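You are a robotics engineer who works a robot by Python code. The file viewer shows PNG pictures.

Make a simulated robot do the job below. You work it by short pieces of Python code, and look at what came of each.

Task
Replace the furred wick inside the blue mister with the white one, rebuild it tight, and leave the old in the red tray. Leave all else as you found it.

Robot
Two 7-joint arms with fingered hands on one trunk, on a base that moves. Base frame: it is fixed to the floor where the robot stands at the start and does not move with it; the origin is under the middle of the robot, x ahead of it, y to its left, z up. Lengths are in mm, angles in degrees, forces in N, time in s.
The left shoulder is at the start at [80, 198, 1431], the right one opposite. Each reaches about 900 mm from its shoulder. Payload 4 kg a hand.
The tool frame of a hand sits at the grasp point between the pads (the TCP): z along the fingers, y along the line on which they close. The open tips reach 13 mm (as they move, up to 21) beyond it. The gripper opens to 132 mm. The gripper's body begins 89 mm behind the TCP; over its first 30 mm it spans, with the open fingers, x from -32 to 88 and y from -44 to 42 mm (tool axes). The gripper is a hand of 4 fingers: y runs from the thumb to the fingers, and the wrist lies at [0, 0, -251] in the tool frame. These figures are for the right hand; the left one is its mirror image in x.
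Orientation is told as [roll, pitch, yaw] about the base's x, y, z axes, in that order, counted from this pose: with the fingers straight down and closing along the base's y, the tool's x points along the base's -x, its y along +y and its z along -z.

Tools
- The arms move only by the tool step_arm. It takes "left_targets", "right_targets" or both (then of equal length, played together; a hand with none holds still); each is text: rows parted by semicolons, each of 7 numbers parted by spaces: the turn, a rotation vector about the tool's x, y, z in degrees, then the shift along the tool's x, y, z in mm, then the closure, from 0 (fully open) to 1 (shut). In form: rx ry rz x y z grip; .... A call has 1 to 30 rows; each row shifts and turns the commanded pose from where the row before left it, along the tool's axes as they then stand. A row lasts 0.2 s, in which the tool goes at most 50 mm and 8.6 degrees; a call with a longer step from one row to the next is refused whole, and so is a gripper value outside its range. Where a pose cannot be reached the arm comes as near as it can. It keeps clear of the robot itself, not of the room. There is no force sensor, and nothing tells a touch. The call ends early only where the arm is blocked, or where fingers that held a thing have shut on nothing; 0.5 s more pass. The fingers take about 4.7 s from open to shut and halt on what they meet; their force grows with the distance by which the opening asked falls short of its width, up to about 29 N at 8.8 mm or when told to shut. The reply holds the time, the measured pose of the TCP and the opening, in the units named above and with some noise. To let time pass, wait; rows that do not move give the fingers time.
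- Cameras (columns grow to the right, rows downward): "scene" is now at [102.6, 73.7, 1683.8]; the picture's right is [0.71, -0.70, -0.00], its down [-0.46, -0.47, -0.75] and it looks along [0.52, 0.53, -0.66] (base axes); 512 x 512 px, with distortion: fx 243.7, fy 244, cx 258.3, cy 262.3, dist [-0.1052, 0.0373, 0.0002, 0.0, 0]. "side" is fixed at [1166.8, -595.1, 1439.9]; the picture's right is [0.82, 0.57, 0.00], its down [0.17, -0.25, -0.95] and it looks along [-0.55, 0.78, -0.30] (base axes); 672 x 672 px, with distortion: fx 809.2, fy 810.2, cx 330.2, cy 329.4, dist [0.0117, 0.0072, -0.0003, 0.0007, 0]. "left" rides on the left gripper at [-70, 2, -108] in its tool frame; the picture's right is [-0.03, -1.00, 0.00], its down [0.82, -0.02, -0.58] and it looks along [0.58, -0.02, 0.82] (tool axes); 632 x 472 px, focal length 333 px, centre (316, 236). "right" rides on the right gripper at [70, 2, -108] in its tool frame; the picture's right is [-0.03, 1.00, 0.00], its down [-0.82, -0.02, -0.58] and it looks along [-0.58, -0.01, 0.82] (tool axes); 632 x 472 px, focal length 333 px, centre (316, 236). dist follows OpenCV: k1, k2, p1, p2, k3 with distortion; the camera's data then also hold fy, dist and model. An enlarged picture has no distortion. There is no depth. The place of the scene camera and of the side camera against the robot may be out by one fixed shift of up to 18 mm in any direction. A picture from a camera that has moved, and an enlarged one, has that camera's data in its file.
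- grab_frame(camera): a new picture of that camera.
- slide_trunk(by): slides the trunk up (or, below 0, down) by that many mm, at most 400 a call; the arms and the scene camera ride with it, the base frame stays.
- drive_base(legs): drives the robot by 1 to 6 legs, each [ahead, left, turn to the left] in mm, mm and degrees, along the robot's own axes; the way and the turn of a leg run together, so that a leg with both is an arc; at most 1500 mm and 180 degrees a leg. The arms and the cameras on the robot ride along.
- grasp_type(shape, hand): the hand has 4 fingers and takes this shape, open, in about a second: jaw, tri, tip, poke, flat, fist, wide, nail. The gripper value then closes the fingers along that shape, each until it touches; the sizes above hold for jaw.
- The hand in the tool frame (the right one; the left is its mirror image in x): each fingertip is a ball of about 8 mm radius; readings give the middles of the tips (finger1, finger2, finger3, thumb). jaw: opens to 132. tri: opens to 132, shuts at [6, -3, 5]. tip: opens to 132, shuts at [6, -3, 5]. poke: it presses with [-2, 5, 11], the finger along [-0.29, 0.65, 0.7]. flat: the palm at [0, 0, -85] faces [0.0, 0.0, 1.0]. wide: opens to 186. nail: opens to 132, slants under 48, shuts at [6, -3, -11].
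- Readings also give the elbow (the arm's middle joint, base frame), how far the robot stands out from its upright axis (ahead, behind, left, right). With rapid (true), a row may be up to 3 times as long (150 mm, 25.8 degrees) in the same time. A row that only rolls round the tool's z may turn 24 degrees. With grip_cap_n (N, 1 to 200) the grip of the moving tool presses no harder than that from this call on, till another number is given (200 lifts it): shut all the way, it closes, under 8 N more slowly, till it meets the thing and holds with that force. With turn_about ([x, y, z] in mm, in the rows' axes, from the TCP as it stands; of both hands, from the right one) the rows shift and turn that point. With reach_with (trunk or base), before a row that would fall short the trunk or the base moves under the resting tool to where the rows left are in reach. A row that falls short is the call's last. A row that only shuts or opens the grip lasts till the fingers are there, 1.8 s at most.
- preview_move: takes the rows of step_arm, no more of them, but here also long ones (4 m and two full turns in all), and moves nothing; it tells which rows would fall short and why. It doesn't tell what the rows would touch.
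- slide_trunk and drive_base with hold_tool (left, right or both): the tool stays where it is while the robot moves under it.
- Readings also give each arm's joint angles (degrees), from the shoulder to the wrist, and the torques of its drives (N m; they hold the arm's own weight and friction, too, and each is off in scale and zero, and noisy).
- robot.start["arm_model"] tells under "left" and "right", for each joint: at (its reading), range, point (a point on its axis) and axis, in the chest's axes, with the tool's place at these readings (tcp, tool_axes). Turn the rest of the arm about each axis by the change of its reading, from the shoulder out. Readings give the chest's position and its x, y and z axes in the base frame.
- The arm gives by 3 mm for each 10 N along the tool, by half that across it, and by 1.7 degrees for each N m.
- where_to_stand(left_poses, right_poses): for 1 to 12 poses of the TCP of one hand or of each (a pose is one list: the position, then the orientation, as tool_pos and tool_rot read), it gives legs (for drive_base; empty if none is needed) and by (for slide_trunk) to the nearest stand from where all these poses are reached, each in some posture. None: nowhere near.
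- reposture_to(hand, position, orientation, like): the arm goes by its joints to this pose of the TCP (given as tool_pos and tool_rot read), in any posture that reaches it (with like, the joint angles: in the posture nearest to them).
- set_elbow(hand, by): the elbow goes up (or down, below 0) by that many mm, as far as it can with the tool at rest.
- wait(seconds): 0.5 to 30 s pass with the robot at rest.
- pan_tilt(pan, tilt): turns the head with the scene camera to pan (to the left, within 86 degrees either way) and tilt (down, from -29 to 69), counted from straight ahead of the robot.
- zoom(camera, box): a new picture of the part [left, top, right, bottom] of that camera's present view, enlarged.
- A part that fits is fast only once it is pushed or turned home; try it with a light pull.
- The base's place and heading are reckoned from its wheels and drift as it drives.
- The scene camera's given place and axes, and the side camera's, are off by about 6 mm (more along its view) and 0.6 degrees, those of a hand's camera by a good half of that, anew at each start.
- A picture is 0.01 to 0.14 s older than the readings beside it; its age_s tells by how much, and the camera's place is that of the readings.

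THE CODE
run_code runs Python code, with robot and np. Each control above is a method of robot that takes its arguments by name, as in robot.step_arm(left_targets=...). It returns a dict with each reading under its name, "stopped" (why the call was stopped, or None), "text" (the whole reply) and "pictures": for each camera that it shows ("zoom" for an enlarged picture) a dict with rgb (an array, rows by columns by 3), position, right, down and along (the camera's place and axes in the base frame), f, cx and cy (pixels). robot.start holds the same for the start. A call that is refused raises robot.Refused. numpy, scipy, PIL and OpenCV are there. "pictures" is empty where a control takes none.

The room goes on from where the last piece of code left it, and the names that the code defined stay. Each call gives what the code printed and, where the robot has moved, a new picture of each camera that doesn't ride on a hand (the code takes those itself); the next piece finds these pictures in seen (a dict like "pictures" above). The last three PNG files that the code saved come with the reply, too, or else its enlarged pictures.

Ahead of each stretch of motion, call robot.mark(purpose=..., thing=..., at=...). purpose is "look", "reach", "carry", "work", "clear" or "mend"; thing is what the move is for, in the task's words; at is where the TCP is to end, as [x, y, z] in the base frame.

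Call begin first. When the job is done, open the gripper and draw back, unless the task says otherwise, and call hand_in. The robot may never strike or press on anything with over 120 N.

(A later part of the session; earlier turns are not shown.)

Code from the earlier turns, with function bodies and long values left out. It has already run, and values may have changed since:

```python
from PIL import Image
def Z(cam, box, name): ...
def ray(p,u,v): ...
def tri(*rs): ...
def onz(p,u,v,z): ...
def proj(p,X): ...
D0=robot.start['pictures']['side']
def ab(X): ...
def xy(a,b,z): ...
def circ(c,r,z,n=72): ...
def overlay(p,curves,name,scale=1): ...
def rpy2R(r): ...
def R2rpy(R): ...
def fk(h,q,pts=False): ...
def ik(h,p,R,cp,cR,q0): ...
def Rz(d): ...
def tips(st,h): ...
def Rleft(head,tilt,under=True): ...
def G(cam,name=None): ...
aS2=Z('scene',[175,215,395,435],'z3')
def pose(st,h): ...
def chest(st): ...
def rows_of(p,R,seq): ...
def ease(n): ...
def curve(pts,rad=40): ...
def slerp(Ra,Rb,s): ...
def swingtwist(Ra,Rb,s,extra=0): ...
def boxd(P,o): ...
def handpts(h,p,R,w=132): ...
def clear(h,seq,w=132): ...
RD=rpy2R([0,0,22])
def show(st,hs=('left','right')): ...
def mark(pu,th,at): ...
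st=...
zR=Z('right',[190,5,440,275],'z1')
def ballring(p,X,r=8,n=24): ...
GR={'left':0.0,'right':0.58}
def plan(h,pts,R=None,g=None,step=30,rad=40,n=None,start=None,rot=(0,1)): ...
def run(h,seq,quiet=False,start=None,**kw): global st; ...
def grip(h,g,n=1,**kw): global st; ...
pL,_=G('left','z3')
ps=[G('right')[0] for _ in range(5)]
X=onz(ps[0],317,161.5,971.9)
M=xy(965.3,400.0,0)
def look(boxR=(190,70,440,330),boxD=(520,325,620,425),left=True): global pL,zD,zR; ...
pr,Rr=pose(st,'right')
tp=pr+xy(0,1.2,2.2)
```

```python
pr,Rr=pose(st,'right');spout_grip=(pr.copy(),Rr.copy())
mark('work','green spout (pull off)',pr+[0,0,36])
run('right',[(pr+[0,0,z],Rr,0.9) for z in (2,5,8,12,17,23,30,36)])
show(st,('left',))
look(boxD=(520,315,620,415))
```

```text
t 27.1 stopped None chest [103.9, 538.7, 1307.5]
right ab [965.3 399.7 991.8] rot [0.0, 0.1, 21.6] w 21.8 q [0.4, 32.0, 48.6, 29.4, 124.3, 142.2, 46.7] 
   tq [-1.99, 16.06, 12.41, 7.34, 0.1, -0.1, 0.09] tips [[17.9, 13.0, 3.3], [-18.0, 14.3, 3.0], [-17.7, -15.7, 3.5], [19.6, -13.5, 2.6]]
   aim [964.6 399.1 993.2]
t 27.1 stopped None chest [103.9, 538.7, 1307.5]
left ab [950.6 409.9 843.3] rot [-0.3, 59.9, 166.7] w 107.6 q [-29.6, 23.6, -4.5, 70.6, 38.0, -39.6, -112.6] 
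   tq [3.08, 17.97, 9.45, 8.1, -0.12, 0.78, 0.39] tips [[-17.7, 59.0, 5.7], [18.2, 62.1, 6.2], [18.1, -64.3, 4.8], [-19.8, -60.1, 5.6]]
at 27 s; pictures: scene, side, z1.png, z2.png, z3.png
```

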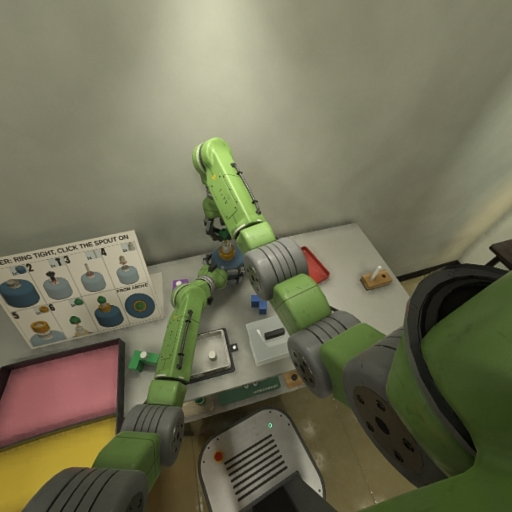

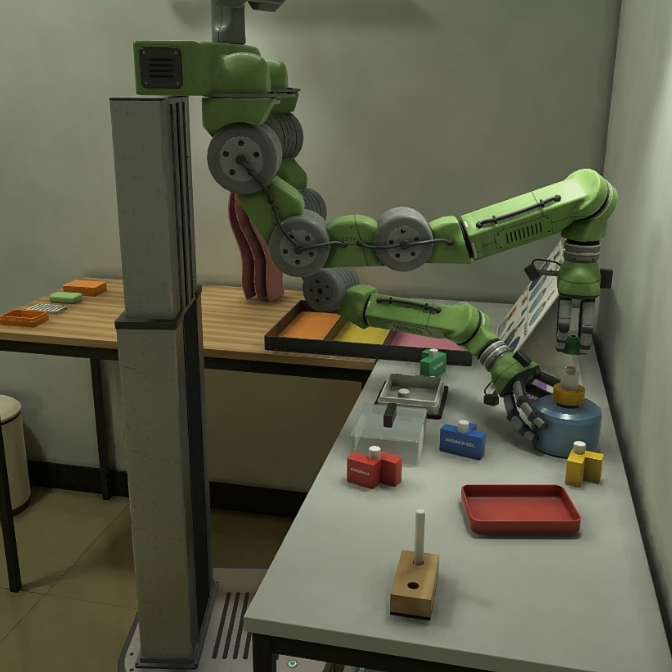

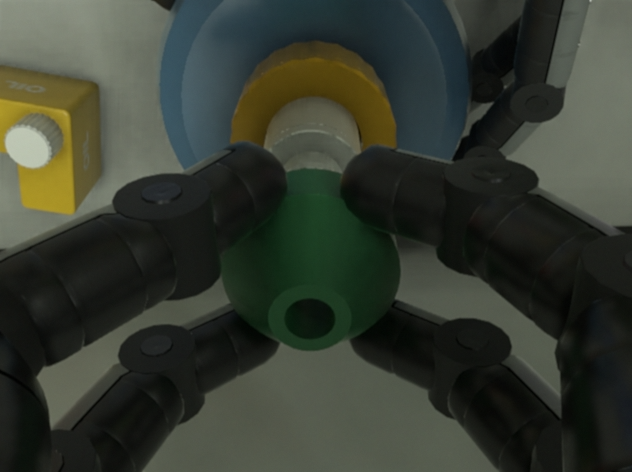

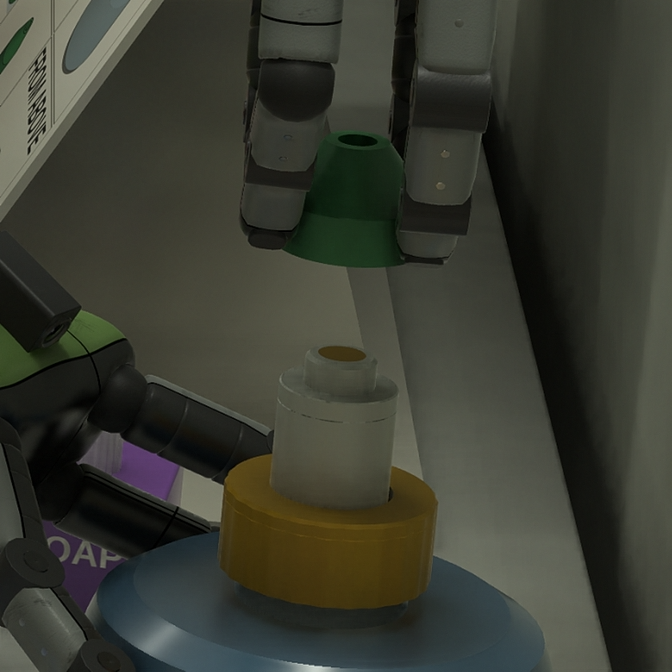

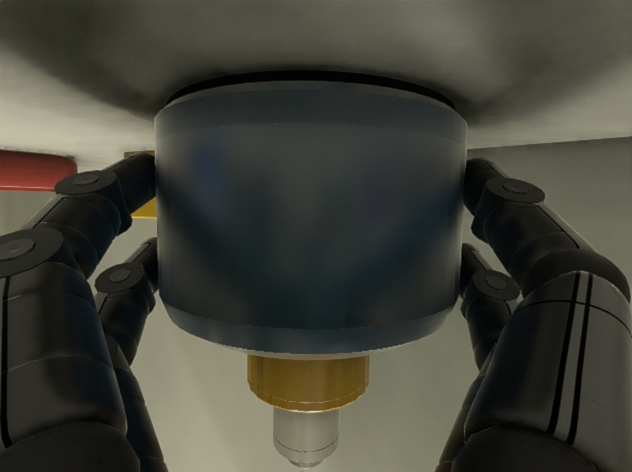

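```python
head_ref_D=zD;head_ref_L=pL;spout_ref_R=zR
o,d=ray(pL,311,70);t=np.linspace(40,140,1001);P=o+t[:,None]*d;i=np.argmin(abs(np.linalg.norm((P-M)[:,:2],axis=1)-56));print('tank foot z',P[i])
print('red bottle',[ab(onz(aS2,*q,850)) for q in [(292,252),(309,251),(327,278),(328,303),(310,305)]])
print('tray',[ab(onz(aS2,*q,825)) for q in [(240,131),(284,111),(336,174),(289,200)]])
P_sp=xy(752,118,0)
seq=plan('right',[xy(880,290,985),P_sp+[0,0,915],P_sp+[0,0,820]],RD,step=24,rad=70)
print(len(seq),clear('right',seq))
pv=robot.preview_move(right_targets=rows_of(*pose(st,'right'),seq));print(pv['text'][:200])
if pv['text'].startswith('every row'):
    mark('carry','green spout',P_sp+[0,0,816])
    run('right',seq)
def lookat(X,half=45,boxR=(190,70,440,330)):
    global zR,zD
    u,v=proj(D0,X)[0];zD=Z('side',[int(u-half),int(v-half),int(u+half),int(v+half)],'z2');zR=Z('right',list(boxR),'z1')
lookat(P_sp+[0,0,830])
```

```text
tank foot z [690.02066168 742.20932685 802.86807431]
red bottle [array([697.3, 198.7, 850. ]), array([691.6, 172. , 850. ]), array([643.3, 162.5, 850. ]), array([607.8, 177.1, 850. ]), array([612.4, 204.4, 850. ])]
tray [array([961.1, 194.9, 825. ]), array([983.8,  95. , 825. ]), array([823.1,  57.6, 825. ]), array([796.8, 159.9, 825. ])]
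19 {'red': 14, 'glass': 47, 'wall': 44, 'table': 4, 'tray': 22}
every row is in reach
right fingertips at the last pose, as now bent (base frame): [[633.0, 396.0, 817.0], [666.0, 412.0, 817.0], [677.0, 383.0, 816.0], [641.0, 371.0, 818.0]]
t 31.3 stopped None chest [103.7, 537.4, 1307.2]
right ab [753.4 118.7 819.6] rot [-0.2, 0.1, 22.1] w 21.1 q [38.5, -24.6, 65.9, 59.4, 135.8, 125.2, 19.7] 
   tq [-1.61, 6.39, 11.27, 7.34, 0.18, -0.13, 0.09] tips [[17.9, 13.0, 3.3], [-18.0, 14.3, 3.0], [-17.7, -15.7, 3.5], [19.8, -11.3, 2.0]]
   aim [752. 118. 820.]
at 31 s; pictures: scene, side, z2.png, z1.png
```

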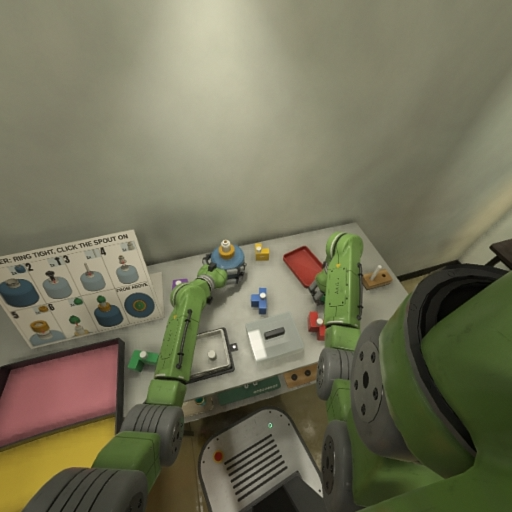

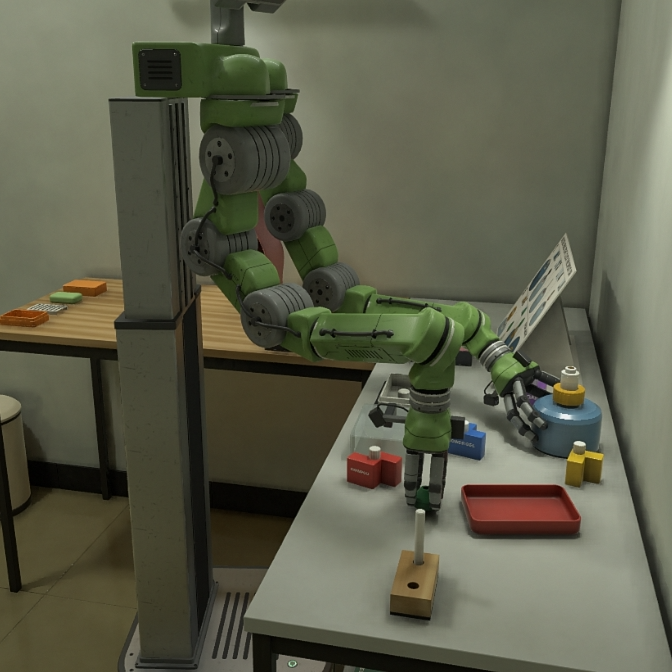

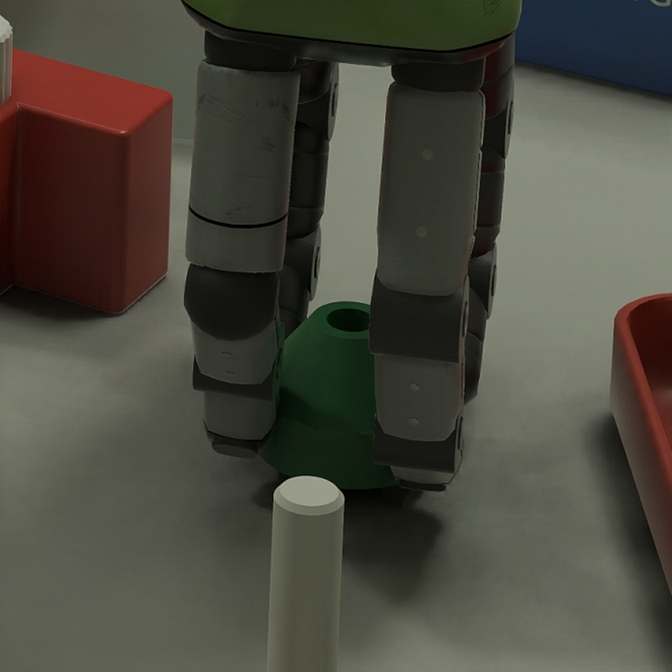

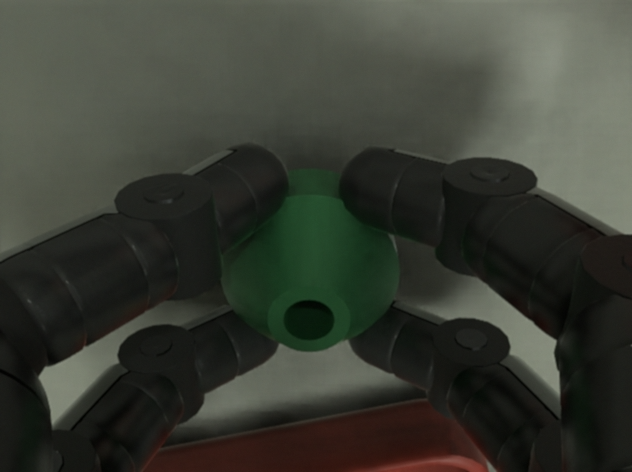

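```python
ref_S=Z('scene',[205,230,249,274],'z3')
pr,Rr=pose(st,'right')
run('right',[(pr-[0,0,2],Rr,.9),(pr-[0,0,4],Rr,.9),(pr-[0,0,4],Rr,.9),(pr-[0,0,4],Rr,.7)])
P_sp=pose(st,'right')[0].copy()
RY=lambda y: rpy2R([0,0,22+y])
seq=plan('right',[P_sp+[0,0,100],xy(880,290,1000),M+[0,0,1005],M+[0,0,975]],RY(-105),g=0.55,step=24,rad=60,rot=(0.15,0.95))
print(len(seq),clear('right',seq))
pv=robot.preview_move(right_targets=rows_of(*pose(st,'right'),seq));print(pv['text'][:200])
if pv['text'].startswith('every row'):
    mark('reach','yellow ring',M+[0,0,906])
    run('right',seq)
look(left=False)
pr,Rr=pose(st,'right')
overlay(zR,[circ(M,r,z,40) for r,z in [(6,951),(27,913),(46,884)]]+ballring(zR,tips(st,'right')),'z1',1.5)
```

```text
t 33.1 stopped None chest [103.6, 537.5, 1307.2]
right ab [752.5 115.  815.4] rot [-0.3, 0.0, 22.1] w 40.1 q [38.7, -24.2, 65.2, 59.2, 136.2, 124.4, 20.0] 
   tq [-1.45, 6.65, 11.14, 7.21, 0.08, -0.04, 0.05] tips [[18.1, 27.7, 5.3], [-18.4, 28.4, 4.6], [-18.1, -28.0, 5.1], [18.2, -28.0, 4.7]]
   aim [753.4 118.7 815.6]
22 {'red': 14, 'glass': 50, 'wall': 36, 'table': 11, 'tray': 21}
every row is in reach
right fingertips at the last pose, as now bent (base frame): [[770.0, 756.0, 972.0], [775.0, 720.0, 972.0], [719.0, 713.0, 972.0], [715.0, 749.0, 972.0]]
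t 38.0 stopped None chest [104.4, 539.8, 1303.6]
right ab [963.9 401.1 978. ] rot [0.1, -0.1, -82.9] w 58.9 q [0.3, 31.2, 46.3, 32.6, 124.4, 141.9, 151.4] 
   tq [-1.46, 15.91, 12.19, 7.03, 0.22, -0.11, 0.04] tips [[17.5, 36.7, 5.3], [-18.3, 36.5, 4.5], [-18.2, -36.0, 4.7], [18.3, -37.5, 5.3]]
   aim [965.3 400.  975. ]
at 38 s; pictures: scene, side, z3.png, z2.png, z1.png
```

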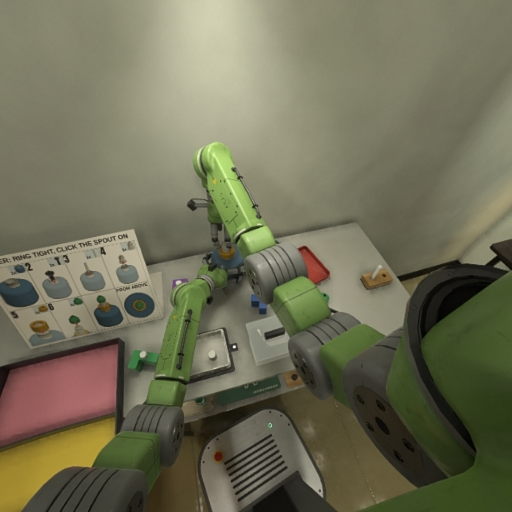

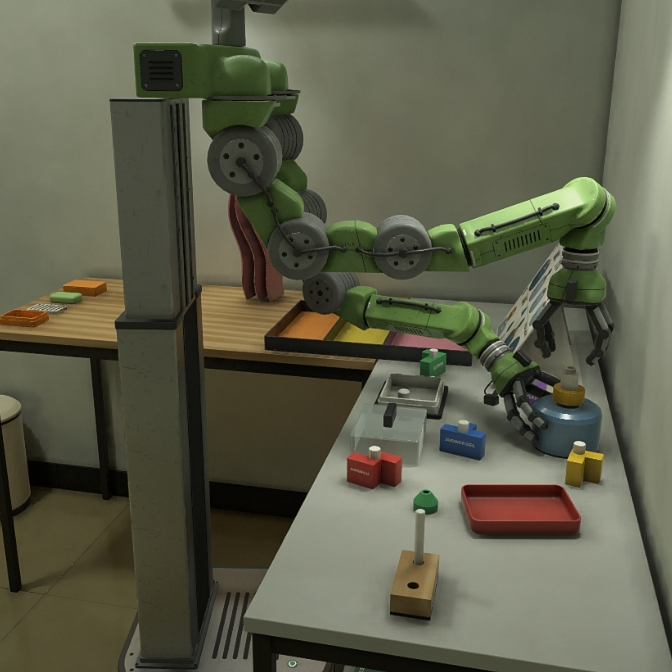

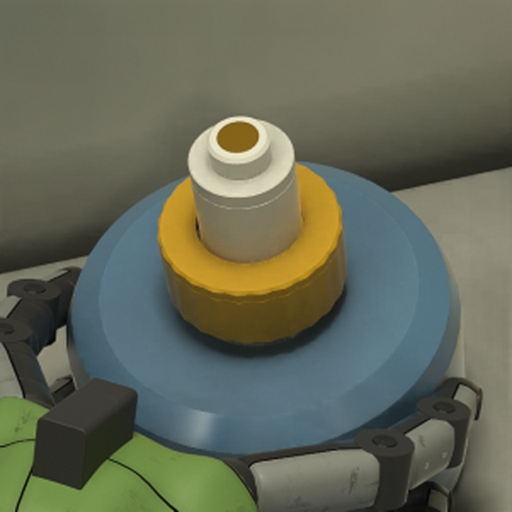

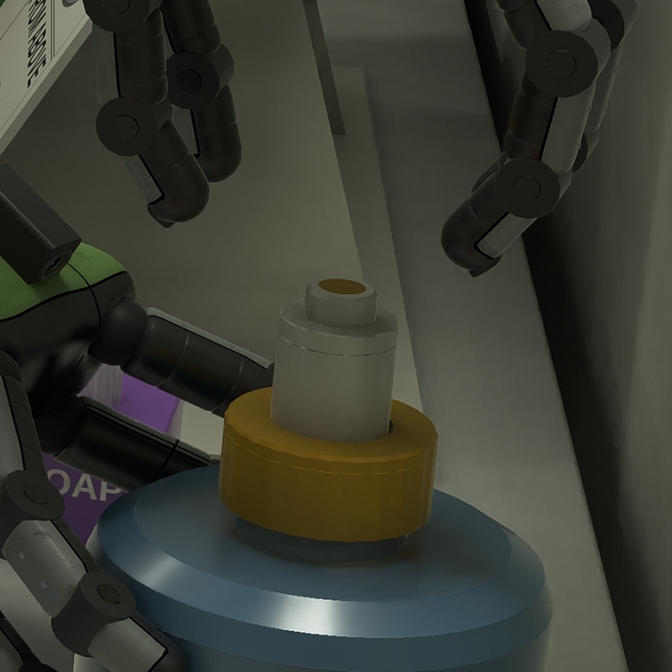

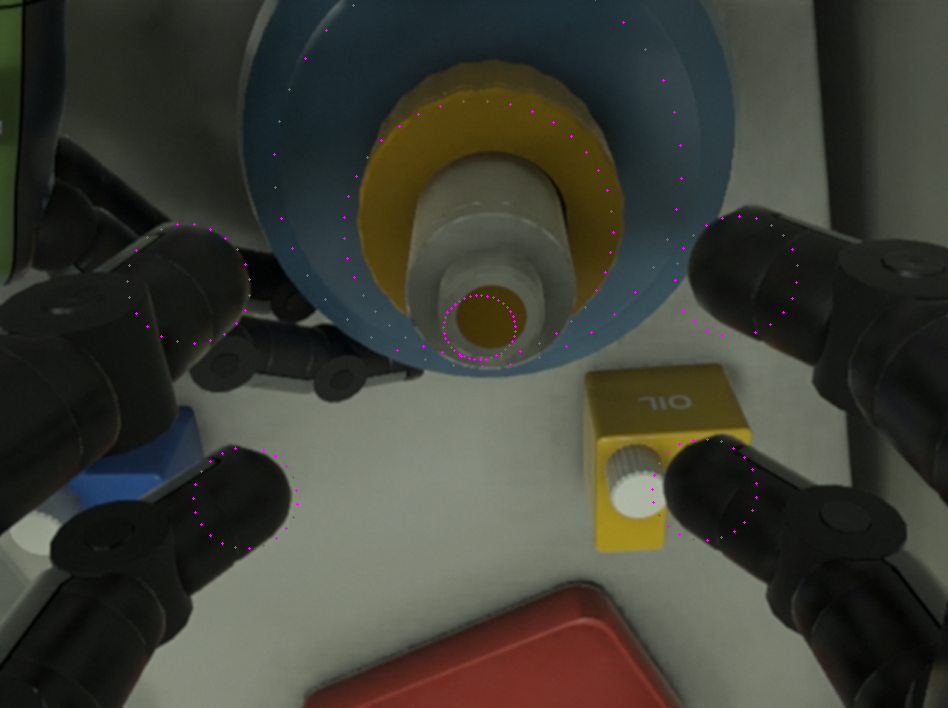

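```python
M=xy(966.2,400.3,0)
seq=plan('right',[M+[0,0,906.5]],RY(-105),step=11)
run('right',seq+[seq[-1]])
look()
overlay(zR,[circ(pose(st,'right')[0],r,z,40) for r,z in [(6,951),(27,913),(46,884)]]+ballring(zR,tips(st,'right')),'z1',1.5)
```

```text
t 40.0 stopped None chest [104.4, 539.9, 1303.6]
right ab [966.9 401.  904.8] rot [-0.1, 0.4, -82.8] w 58.9 q [0.5, 31.4, 33.4, 38.5, 133.7, 129.4, 160.1] 
   tq [-1.45, 15.77, 12.25, 7.3, 0.12, -0.06, 0.03] tips [[17.5, 36.7, 5.3], [-18.3, 36.5, 4.5], [-18.2, -36.0, 4.7], [18.3, -37.5, 5.3]]
   aim [966.2 400.3 906.5]
at 40 s; pictures: scene, side, z2.png, z3.png, z1.png
```

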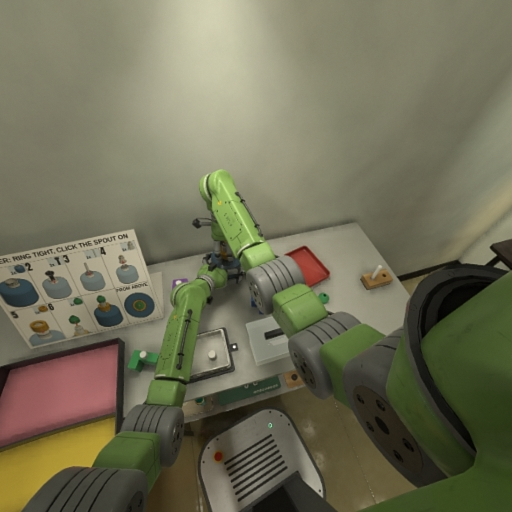

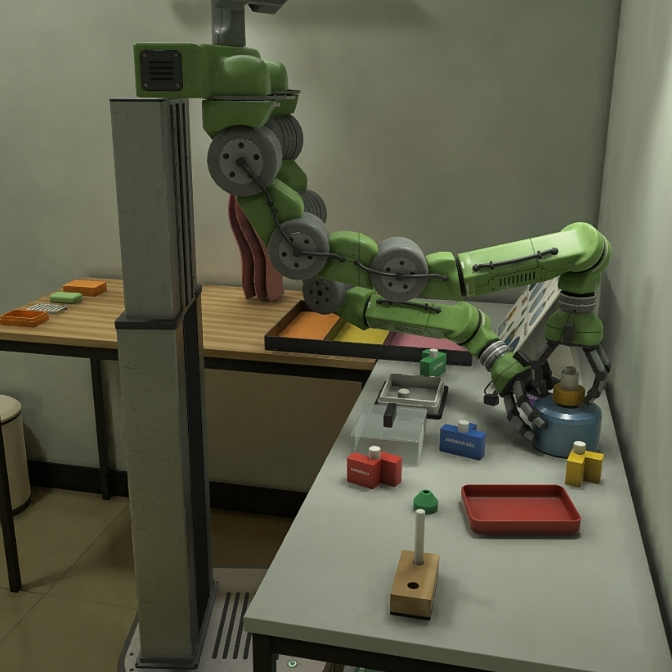

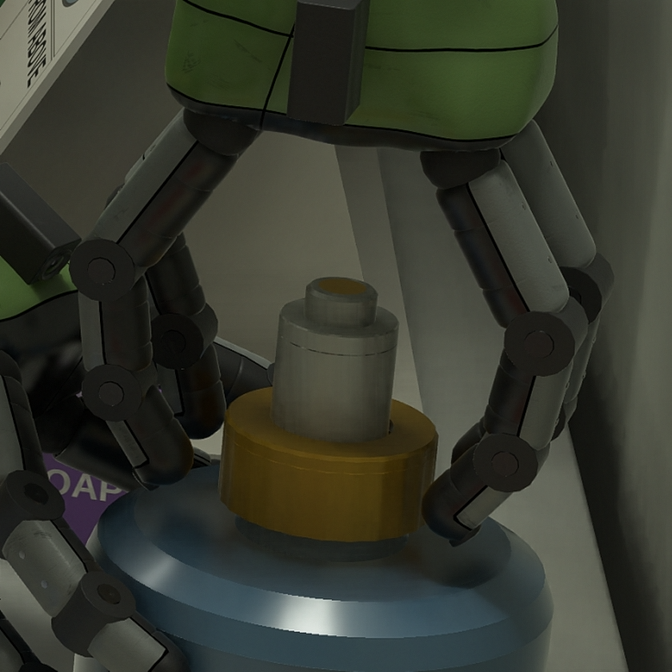

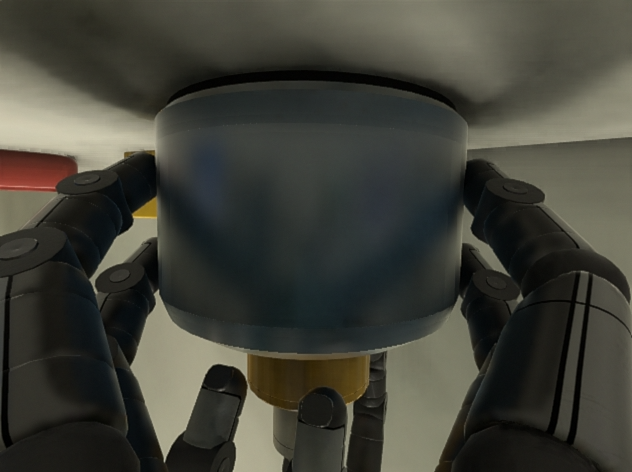

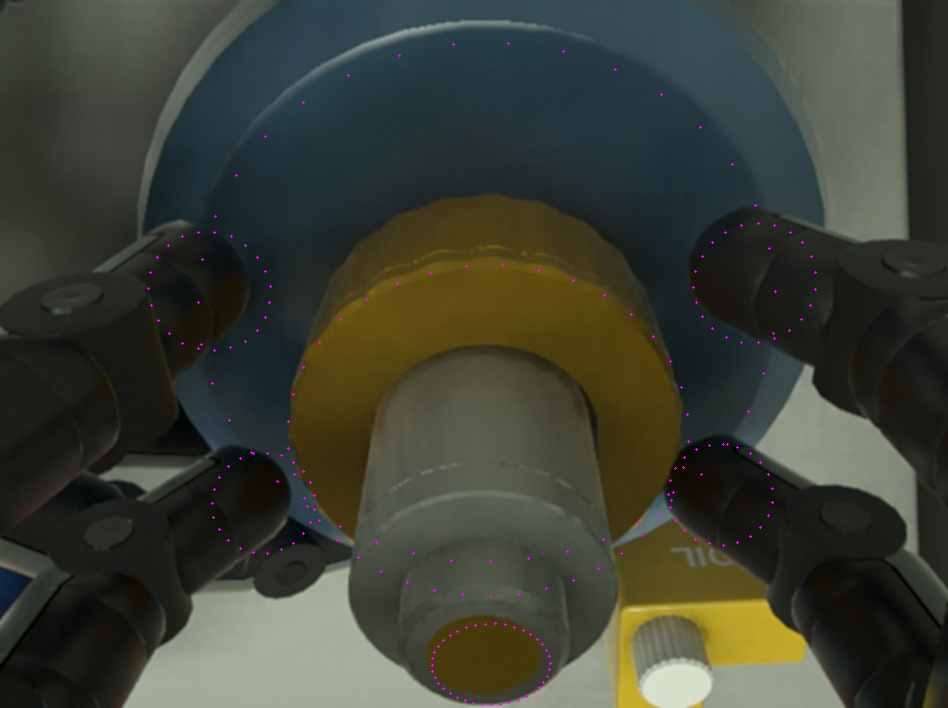

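```python
pr,Rr=pose(st,'right');tp=pr+Rr[:,1]*1.2
mark('work','yellow ring (unscrew)',tp)
run('right',[(tp,Rr,.58),(tp,Rr,.78),(tp,Rr,.78)])
ring0_L=Z('left',[230,330,390,450],'z3');ring0_D=Z('side',[520,325,620,425],'z2');ring0_R=Z('right',[190,70,440,330],'z1')
pr,Rr=pose(st,'right');ring_grip=(pr.copy(),Rr.copy())
angs=np.cumsum([3,5,7,8,8,8,8,8,8,8,8,8,8,7,5])
run('right',[(pr+[0,0,a*3/360],Rz(a)@Rr,.78) for a in angs]);show(st,('left',))
zL=Z('left',[230,330,390,450],'z3');look(left=False)
def side_by(ims,name):
    h=max(i.shape[0] for i in ims);Image.fromarray(np.hstack([np.pad(i,((0,h-i.shape[0]),(0,0),(0,0))) for i in ims])).save(name+'.png')
side_by([ring0_R['rgb'],zR['rgb']],'z1');side_by([ring0_D['rgb'],zD['rgb']],'z2');side_by([ring0_L['rgb'],zL['rgb']],'z3')
```

```text
t 42.2 stopped None chest [104.8, 540.2, 1303.5]
right ab [968.1 402.8 902.4] rot [-0.2, 0.2, -82.8] w 37.3 q [0.5, 32.2, 32.7, 38.1, 134.0, 129.0, 160.3] 
   tq [-0.52, 18.57, 14.19, 8.99, -0.16, -0.32, 0.13] tips [[18.0, 23.8, 4.3], [-17.3, 26.6, 5.3], [-17.8, -27.6, 4.9], [18.2, -24.4, 3.2]]
   aim [968.1 400.7 904.8]
t 45.7 stopped None chest [103.5, 538.9, 1308.4]
right ab [968.  399.6 904.2] rot [-0.4, 0.5, 24.1] w 37.3 q [0.3, 30.3, 45.0, 21.8, 138.4, 120.5, 58.8] 
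   tq [-2.38, 21.97, 16.1, 10.35, 0.33, -0.98, -0.03] tips [[17.4, 23.1, 4.3], [-17.7, 25.7, 4.7], [-17.8, -27.6, 4.9], [19.0, -22.5, 3.6]]
   aim [968.1 402.8 903.3]
t 45.7 stopped None chest [103.5, 538.9, 1308.4]
left ab [953.  409.7 843.2] rot [0.1, 59.8, 167.4] w 108.1 q [-29.6, 24.4, -5.6, 71.0, 38.2, -39.7, -112.5] 
   tq [-0.37, 15.7, 7.9, 6.66, 0.18, 0.06, -0.02] tips [[-17.6, 57.6, 6.1], [18.2, 62.1, 6.2], [17.7, -65.1, 5.1], [-18.8, -60.6, 5.2]]
at 46 s; pictures: scene, side, z1.png, z2.png, z3.png
```

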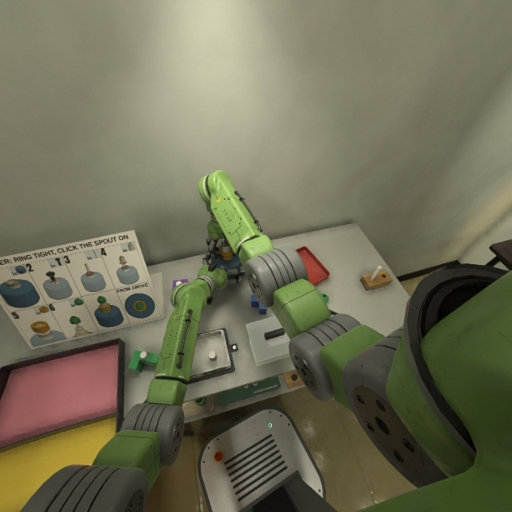

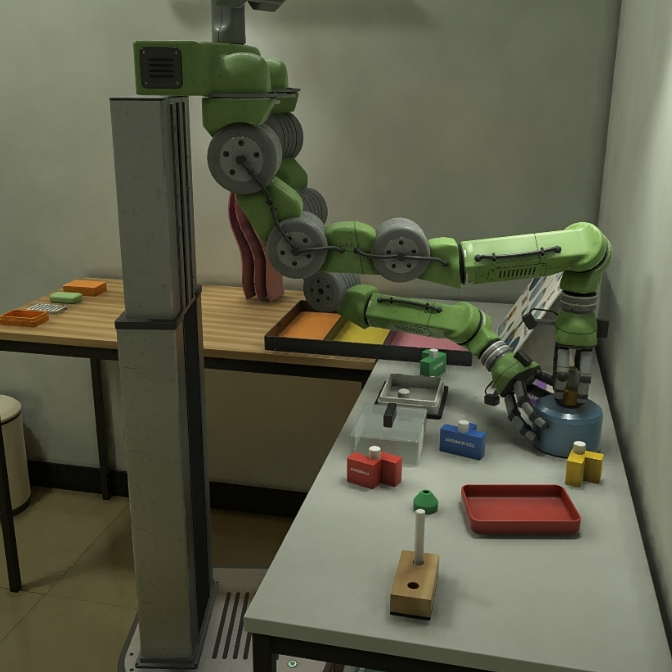

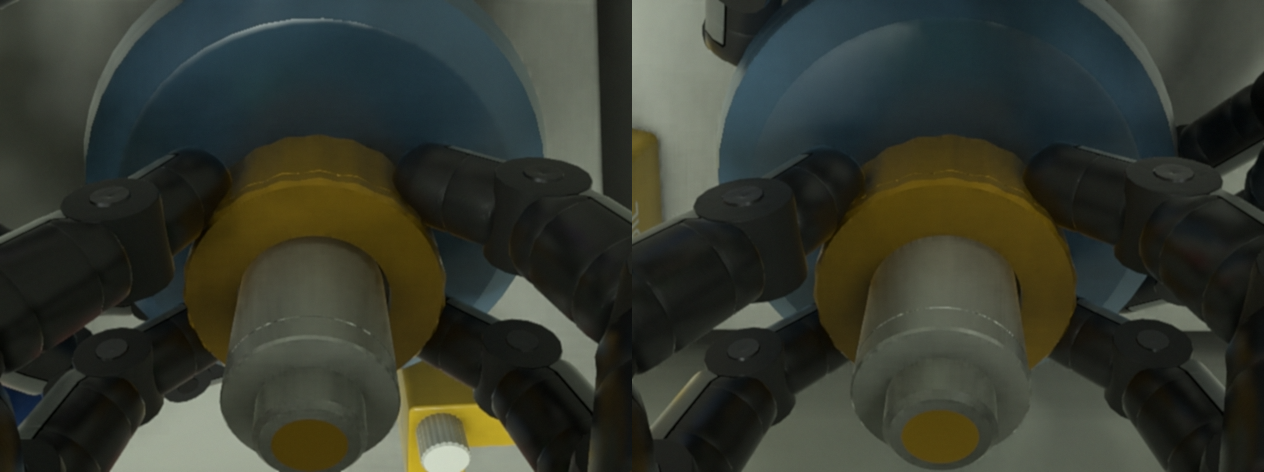

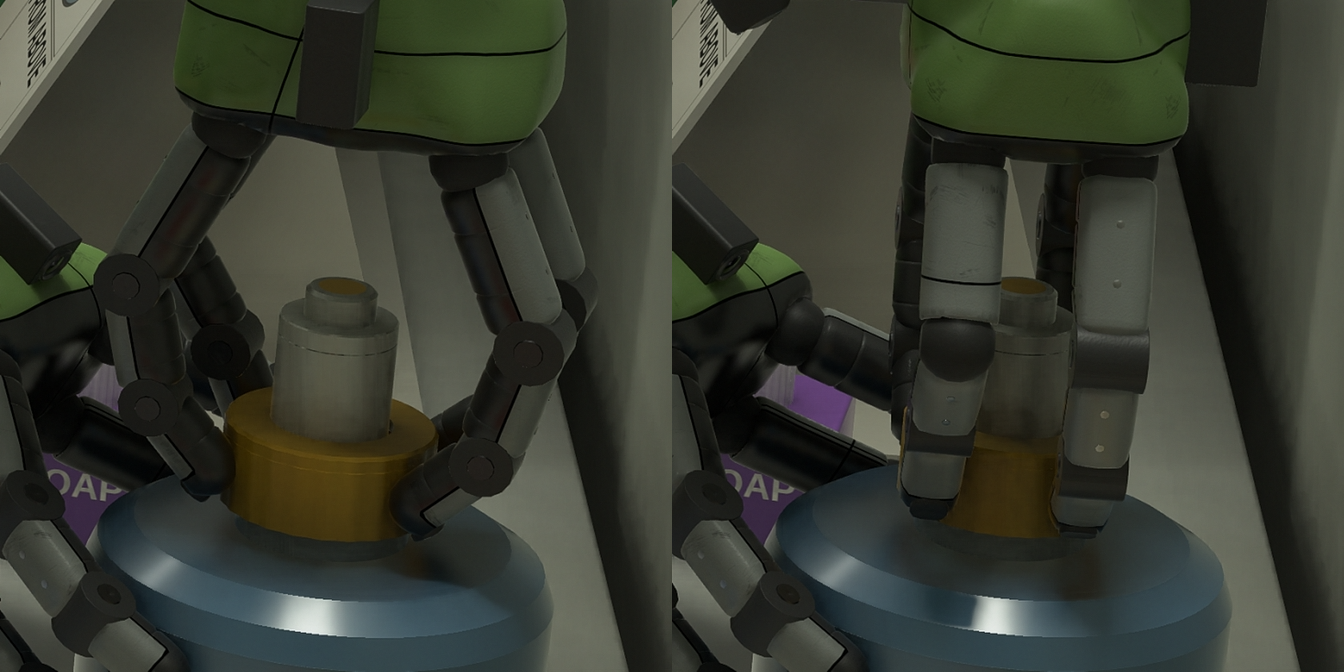

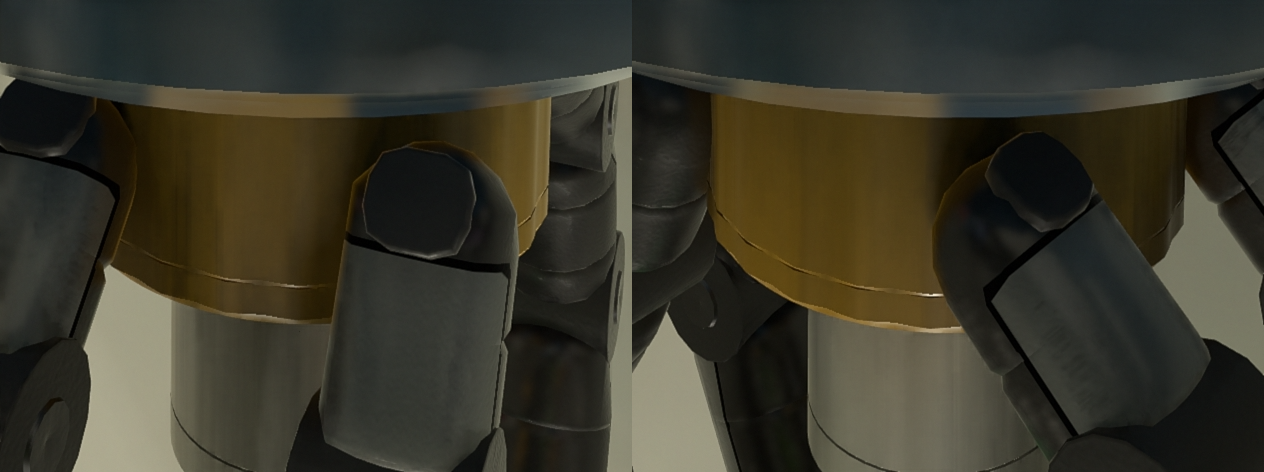

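```python
def wrench(h,st,base):
    q=np.array(st[h+'_joint angles']);p0,Ra=fk(h,q);J=[]
    for i in range(7):
        d=np.zeros(7);d[i]=0.05;p1,Rb=fk(h,q+d);J.append((p1-p0)/1000/np.radians(0.05))
    J=np.array(J);dt=np.array(st[h+'_joint torques'])-np.array(base);w=1/np.array([.4,.5,.4,.3,.08,.08,.05])
    F=np.linalg.lstsq(J*w[:,None],dt*w,rcond=None)[0];return ab(chest(st)[1]@F),round(dt[6],2)
TQ0=[-1.45,15.9,12.3,7.3,0.12,-0.07,0.05]
print(wrench('right',st,TQ0))
def turn(total,dz=0,dxy=(0,0),g=None,per=14,quiet=False):
    pr,Rr=pose(st,'right');n=int(np.ceil(abs(total)/per));g=GR['right'] if g is None else g
    seq=[(pr+xy(dxy[0],dxy[1],dz)*s,Rr@Rz(-total*s),g) for s in ease(n)]
    kw={'rapid':True} if (per>6.5 and (dz or dxy[0] or dxy[1])) else {}
    ok=run('right',seq,quiet=quiet,**kw);print('   force by hand (a,b,z), roll torque',wrench('right',st,TQ0));return ok
turn(130,dz=0.6,dxy=(-1.5,0),per=12)
zL=Z('left',[230,330,390,450],'z3');look(left=False)
```

```text
(array([6.1, 2.3, 5.1]), np.float64(-0.08))
t 48.4 stopped None chest [106.3, 539.8, 1306.3]
right ab [969.8 398.3 905.5] rot [0.4, 0.3, 153.9] w 36.6 q [0.5, 29.9, 50.0, 15.6, 139.9, 117.6, -69.8] 
   tq [-2.82, 18.58, 14.79, 8.49, 0.83, 0.73, -0.04] tips [[17.4, 23.1, 4.3], [-17.8, 27.0, 4.9], [-17.8, -27.6, 4.9], [19.0, -22.5, 3.6]]
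   aim [966.5 399.6 904.8]
   force by hand (a,b,z), roll torque (array([-3. ,  2.2,  6.4]), np.float64(-0.09))
at 48 s; pictures: scene, side, z3.png, z1.png, z2.png
```

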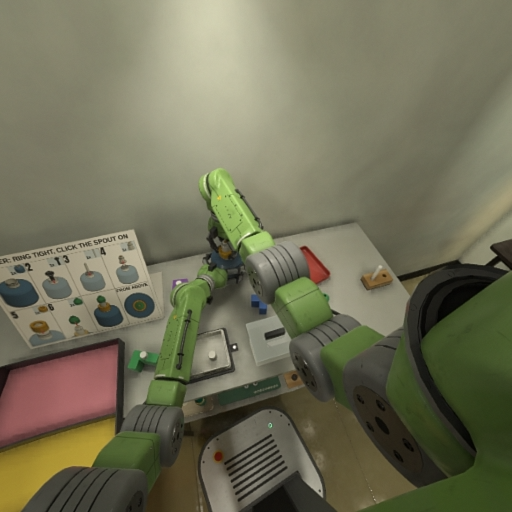

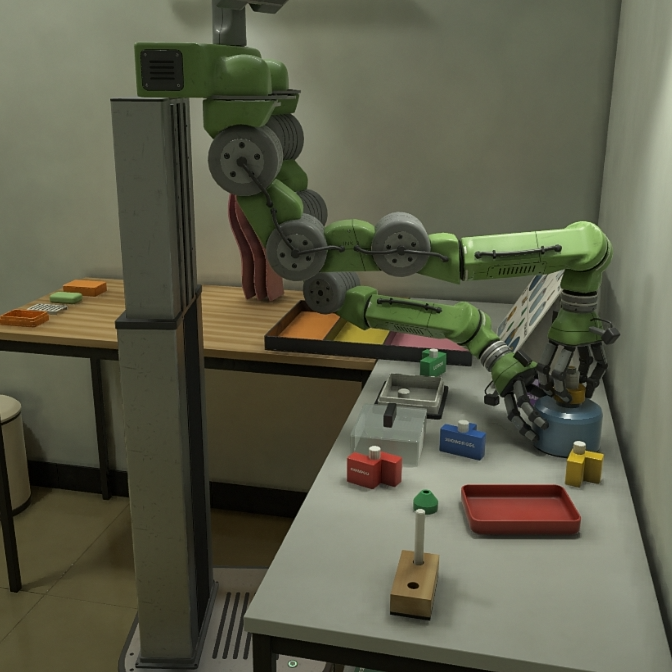

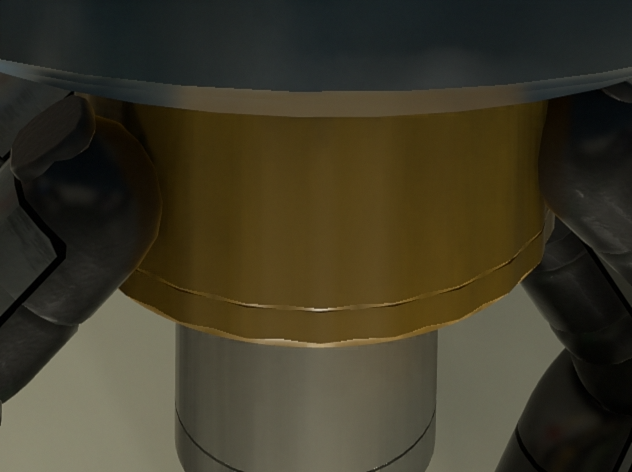

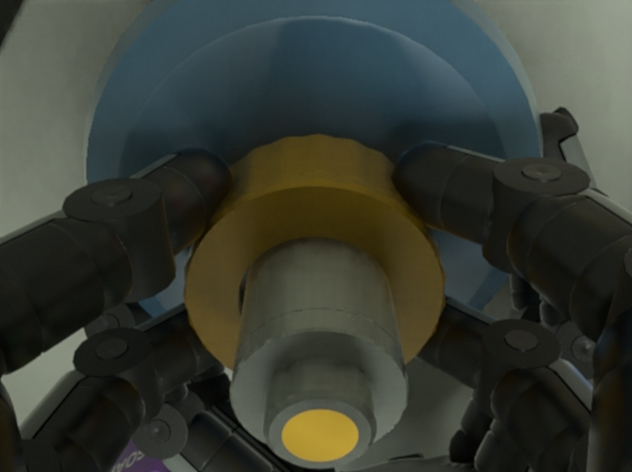

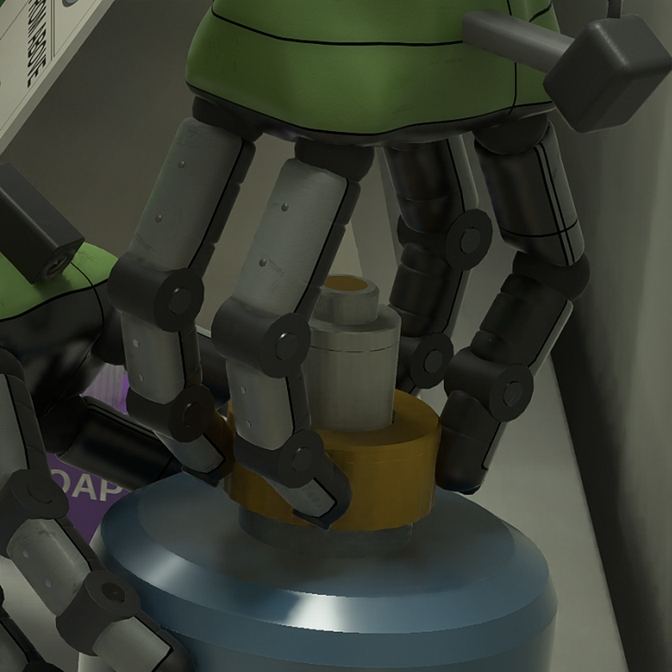

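```python
grip('right',0.56)
turn(-237,per=18)
pr,Rr=pose(st,'right');print(ab(pr))
zR=Z('right',[190,70,440,330],'z1');zL=Z('left',[230,330,390,450],'z3');zD=Z('side',[520,325,620,425],'z2')
```

```text
t 50.4 stopped None chest [103.8, 540.0, 1306.0]
right ab [967.2 399.6 907.4] rot [0.4, 0.1, 154.0] w 58.8 q [0.4, 29.8, 50.2, 15.6, 140.0, 117.8, -69.8] 
   tq [-1.73, 15.81, 12.4, 7.29, 0.11, -0.13, 0.12] tips [[17.6, 36.9, 5.3], [-17.4, 37.3, 4.8], [-17.7, -37.2, 4.6], [19.0, -36.3, 5.8]]
t 53.7 stopped None chest [103.9, 540.0, 1306.0]
right ab [967.7 401.3 907.3] rot [-0.2, -0.5, -83.3] w 58.8 q [0.3, 37.3, 17.7, 52.1, 128.1, 136.7, 155.6] 
   tq [-1.96, 16.09, 11.8, 7.29, 0.08, 0.01, 0.03] tips [[17.6, 36.9, 5.3], [-17.4, 37.3, 4.8], [-17.7, -37.2, 4.6], [19.0, -36.3, 5.8]]
   aim [967.2 399.6 907.4]
   force by hand (a,b,z), roll torque (array([-0.5, -0.1,  0. ]), np.float64(-0.02))
[967.7 401.3 907.3]
at 54 s; pictures: scene, side, z1.png, z3.png, z2.png
```

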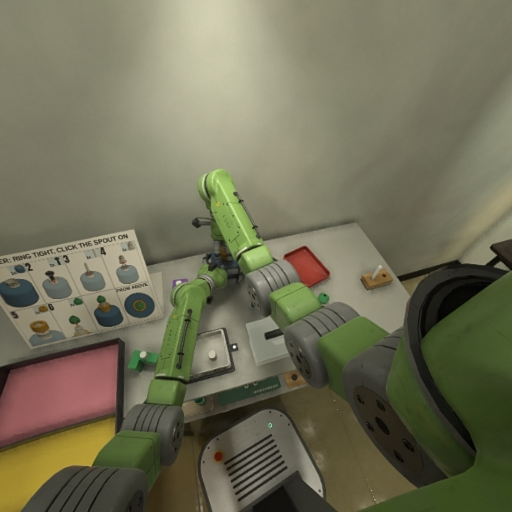

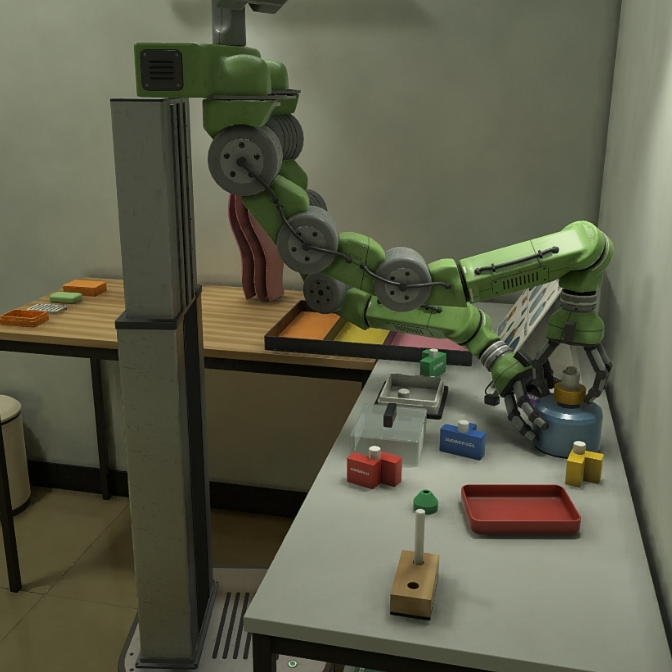

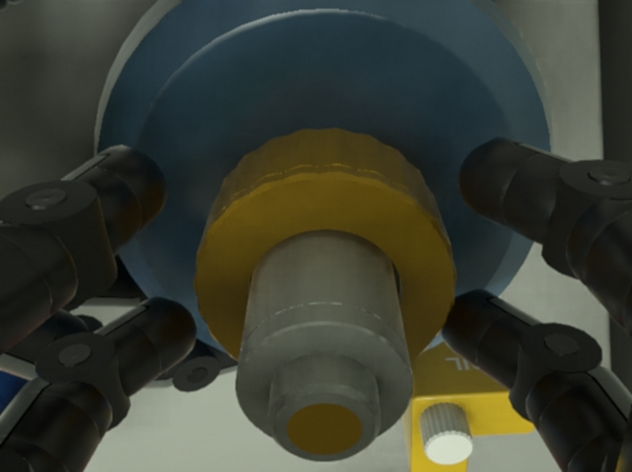

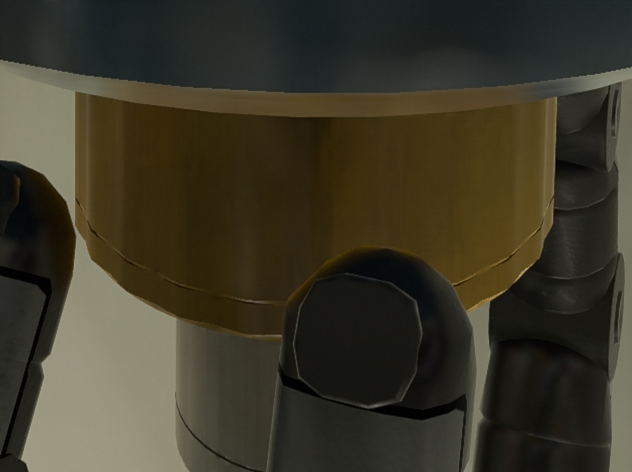

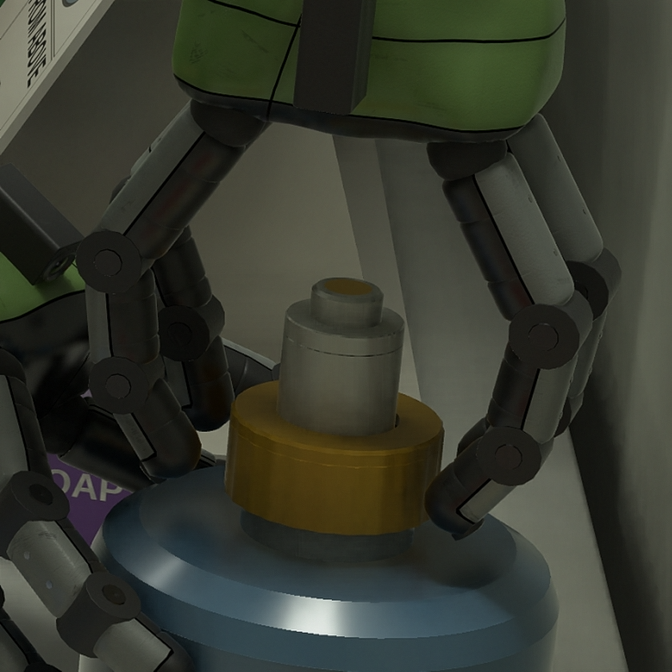

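```python
pr,Rr=pose(st,'right');tp=pr+xy(1.0,0,0)
run('right',[(tp,Rr,.6),(tp,Rr,.78)]);print(wrench('right',st,TQ0))
turn(237,dz=2.7,per=15)
show(st,('left',))
zR=Z('right',[190,70,440,330],'z1');zL=Z('left',[230,330,390,450],'z3');zD=Z('side',[520,325,620,425],'z2')
```

```text
t 55.1 stopped None chest [104.3, 540.0, 1306.0]
right ab [969.2 400.  905.3] rot [-0.1, -0.5, -82.9] w 39.3 q [0.4, 37.6, 17.4, 51.9, 128.4, 136.2, 155.7] 
   tq [-2.06, 16.99, 11.67, 6.92, 0.62, 0.43, 0.08] tips [[17.9, 24.7, 3.6], [-17.7, 26.4, 3.6], [-17.7, -26.1, 4.0], [19.0, -23.3, 4.2]]
   aim [968.7 401.3 907.3]
(array([-1.5,  1.7,  0.6]), np.float64(0.03))
t 58.7 stopped None chest [104.9, 539.7, 1308.8]
right ab [969.1 398.9 908.4] rot [0.0, 0.1, 153.9] w 38.5 q [0.5, 29.5, 47.9, 19.5, 139.3, 119.3, -70.6] 
   tq [-3.49, 17.61, 13.68, 7.59, 0.91, 0.54, 0.05] tips [[17.4, 23.7, 3.9], [-18.0, 25.0, 4.6], [-17.9, -25.5, 3.9], [19.0, -23.3, 4.2]]
   aim [969.2 400.  908. ]
   force by hand (a,b,z), roll torque (array([-1.6,  3. ,  3.1]), np.float64(0.0))
t 58.7 stopped None chest [104.9, 539.7, 1308.8]
left ab [952.6 409.8 843.2] rot [0.0, 59.9, 166.9] w 108.0 q [-29.6, 24.5, -6.1, 71.6, 38.4, -39.9, -112.7] 
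   tq [0.15, 15.65, 8.25, 6.87, -0.04, 0.31, 0.13] tips [[-17.6, 57.6, 6.1], [18.2, 62.1, 6.2], [17.7, -65.1, 5.1], [-18.8, -60.6, 5.2]]
at 59 s; pictures: scene, side, z1.png, z3.png, z2.png
```

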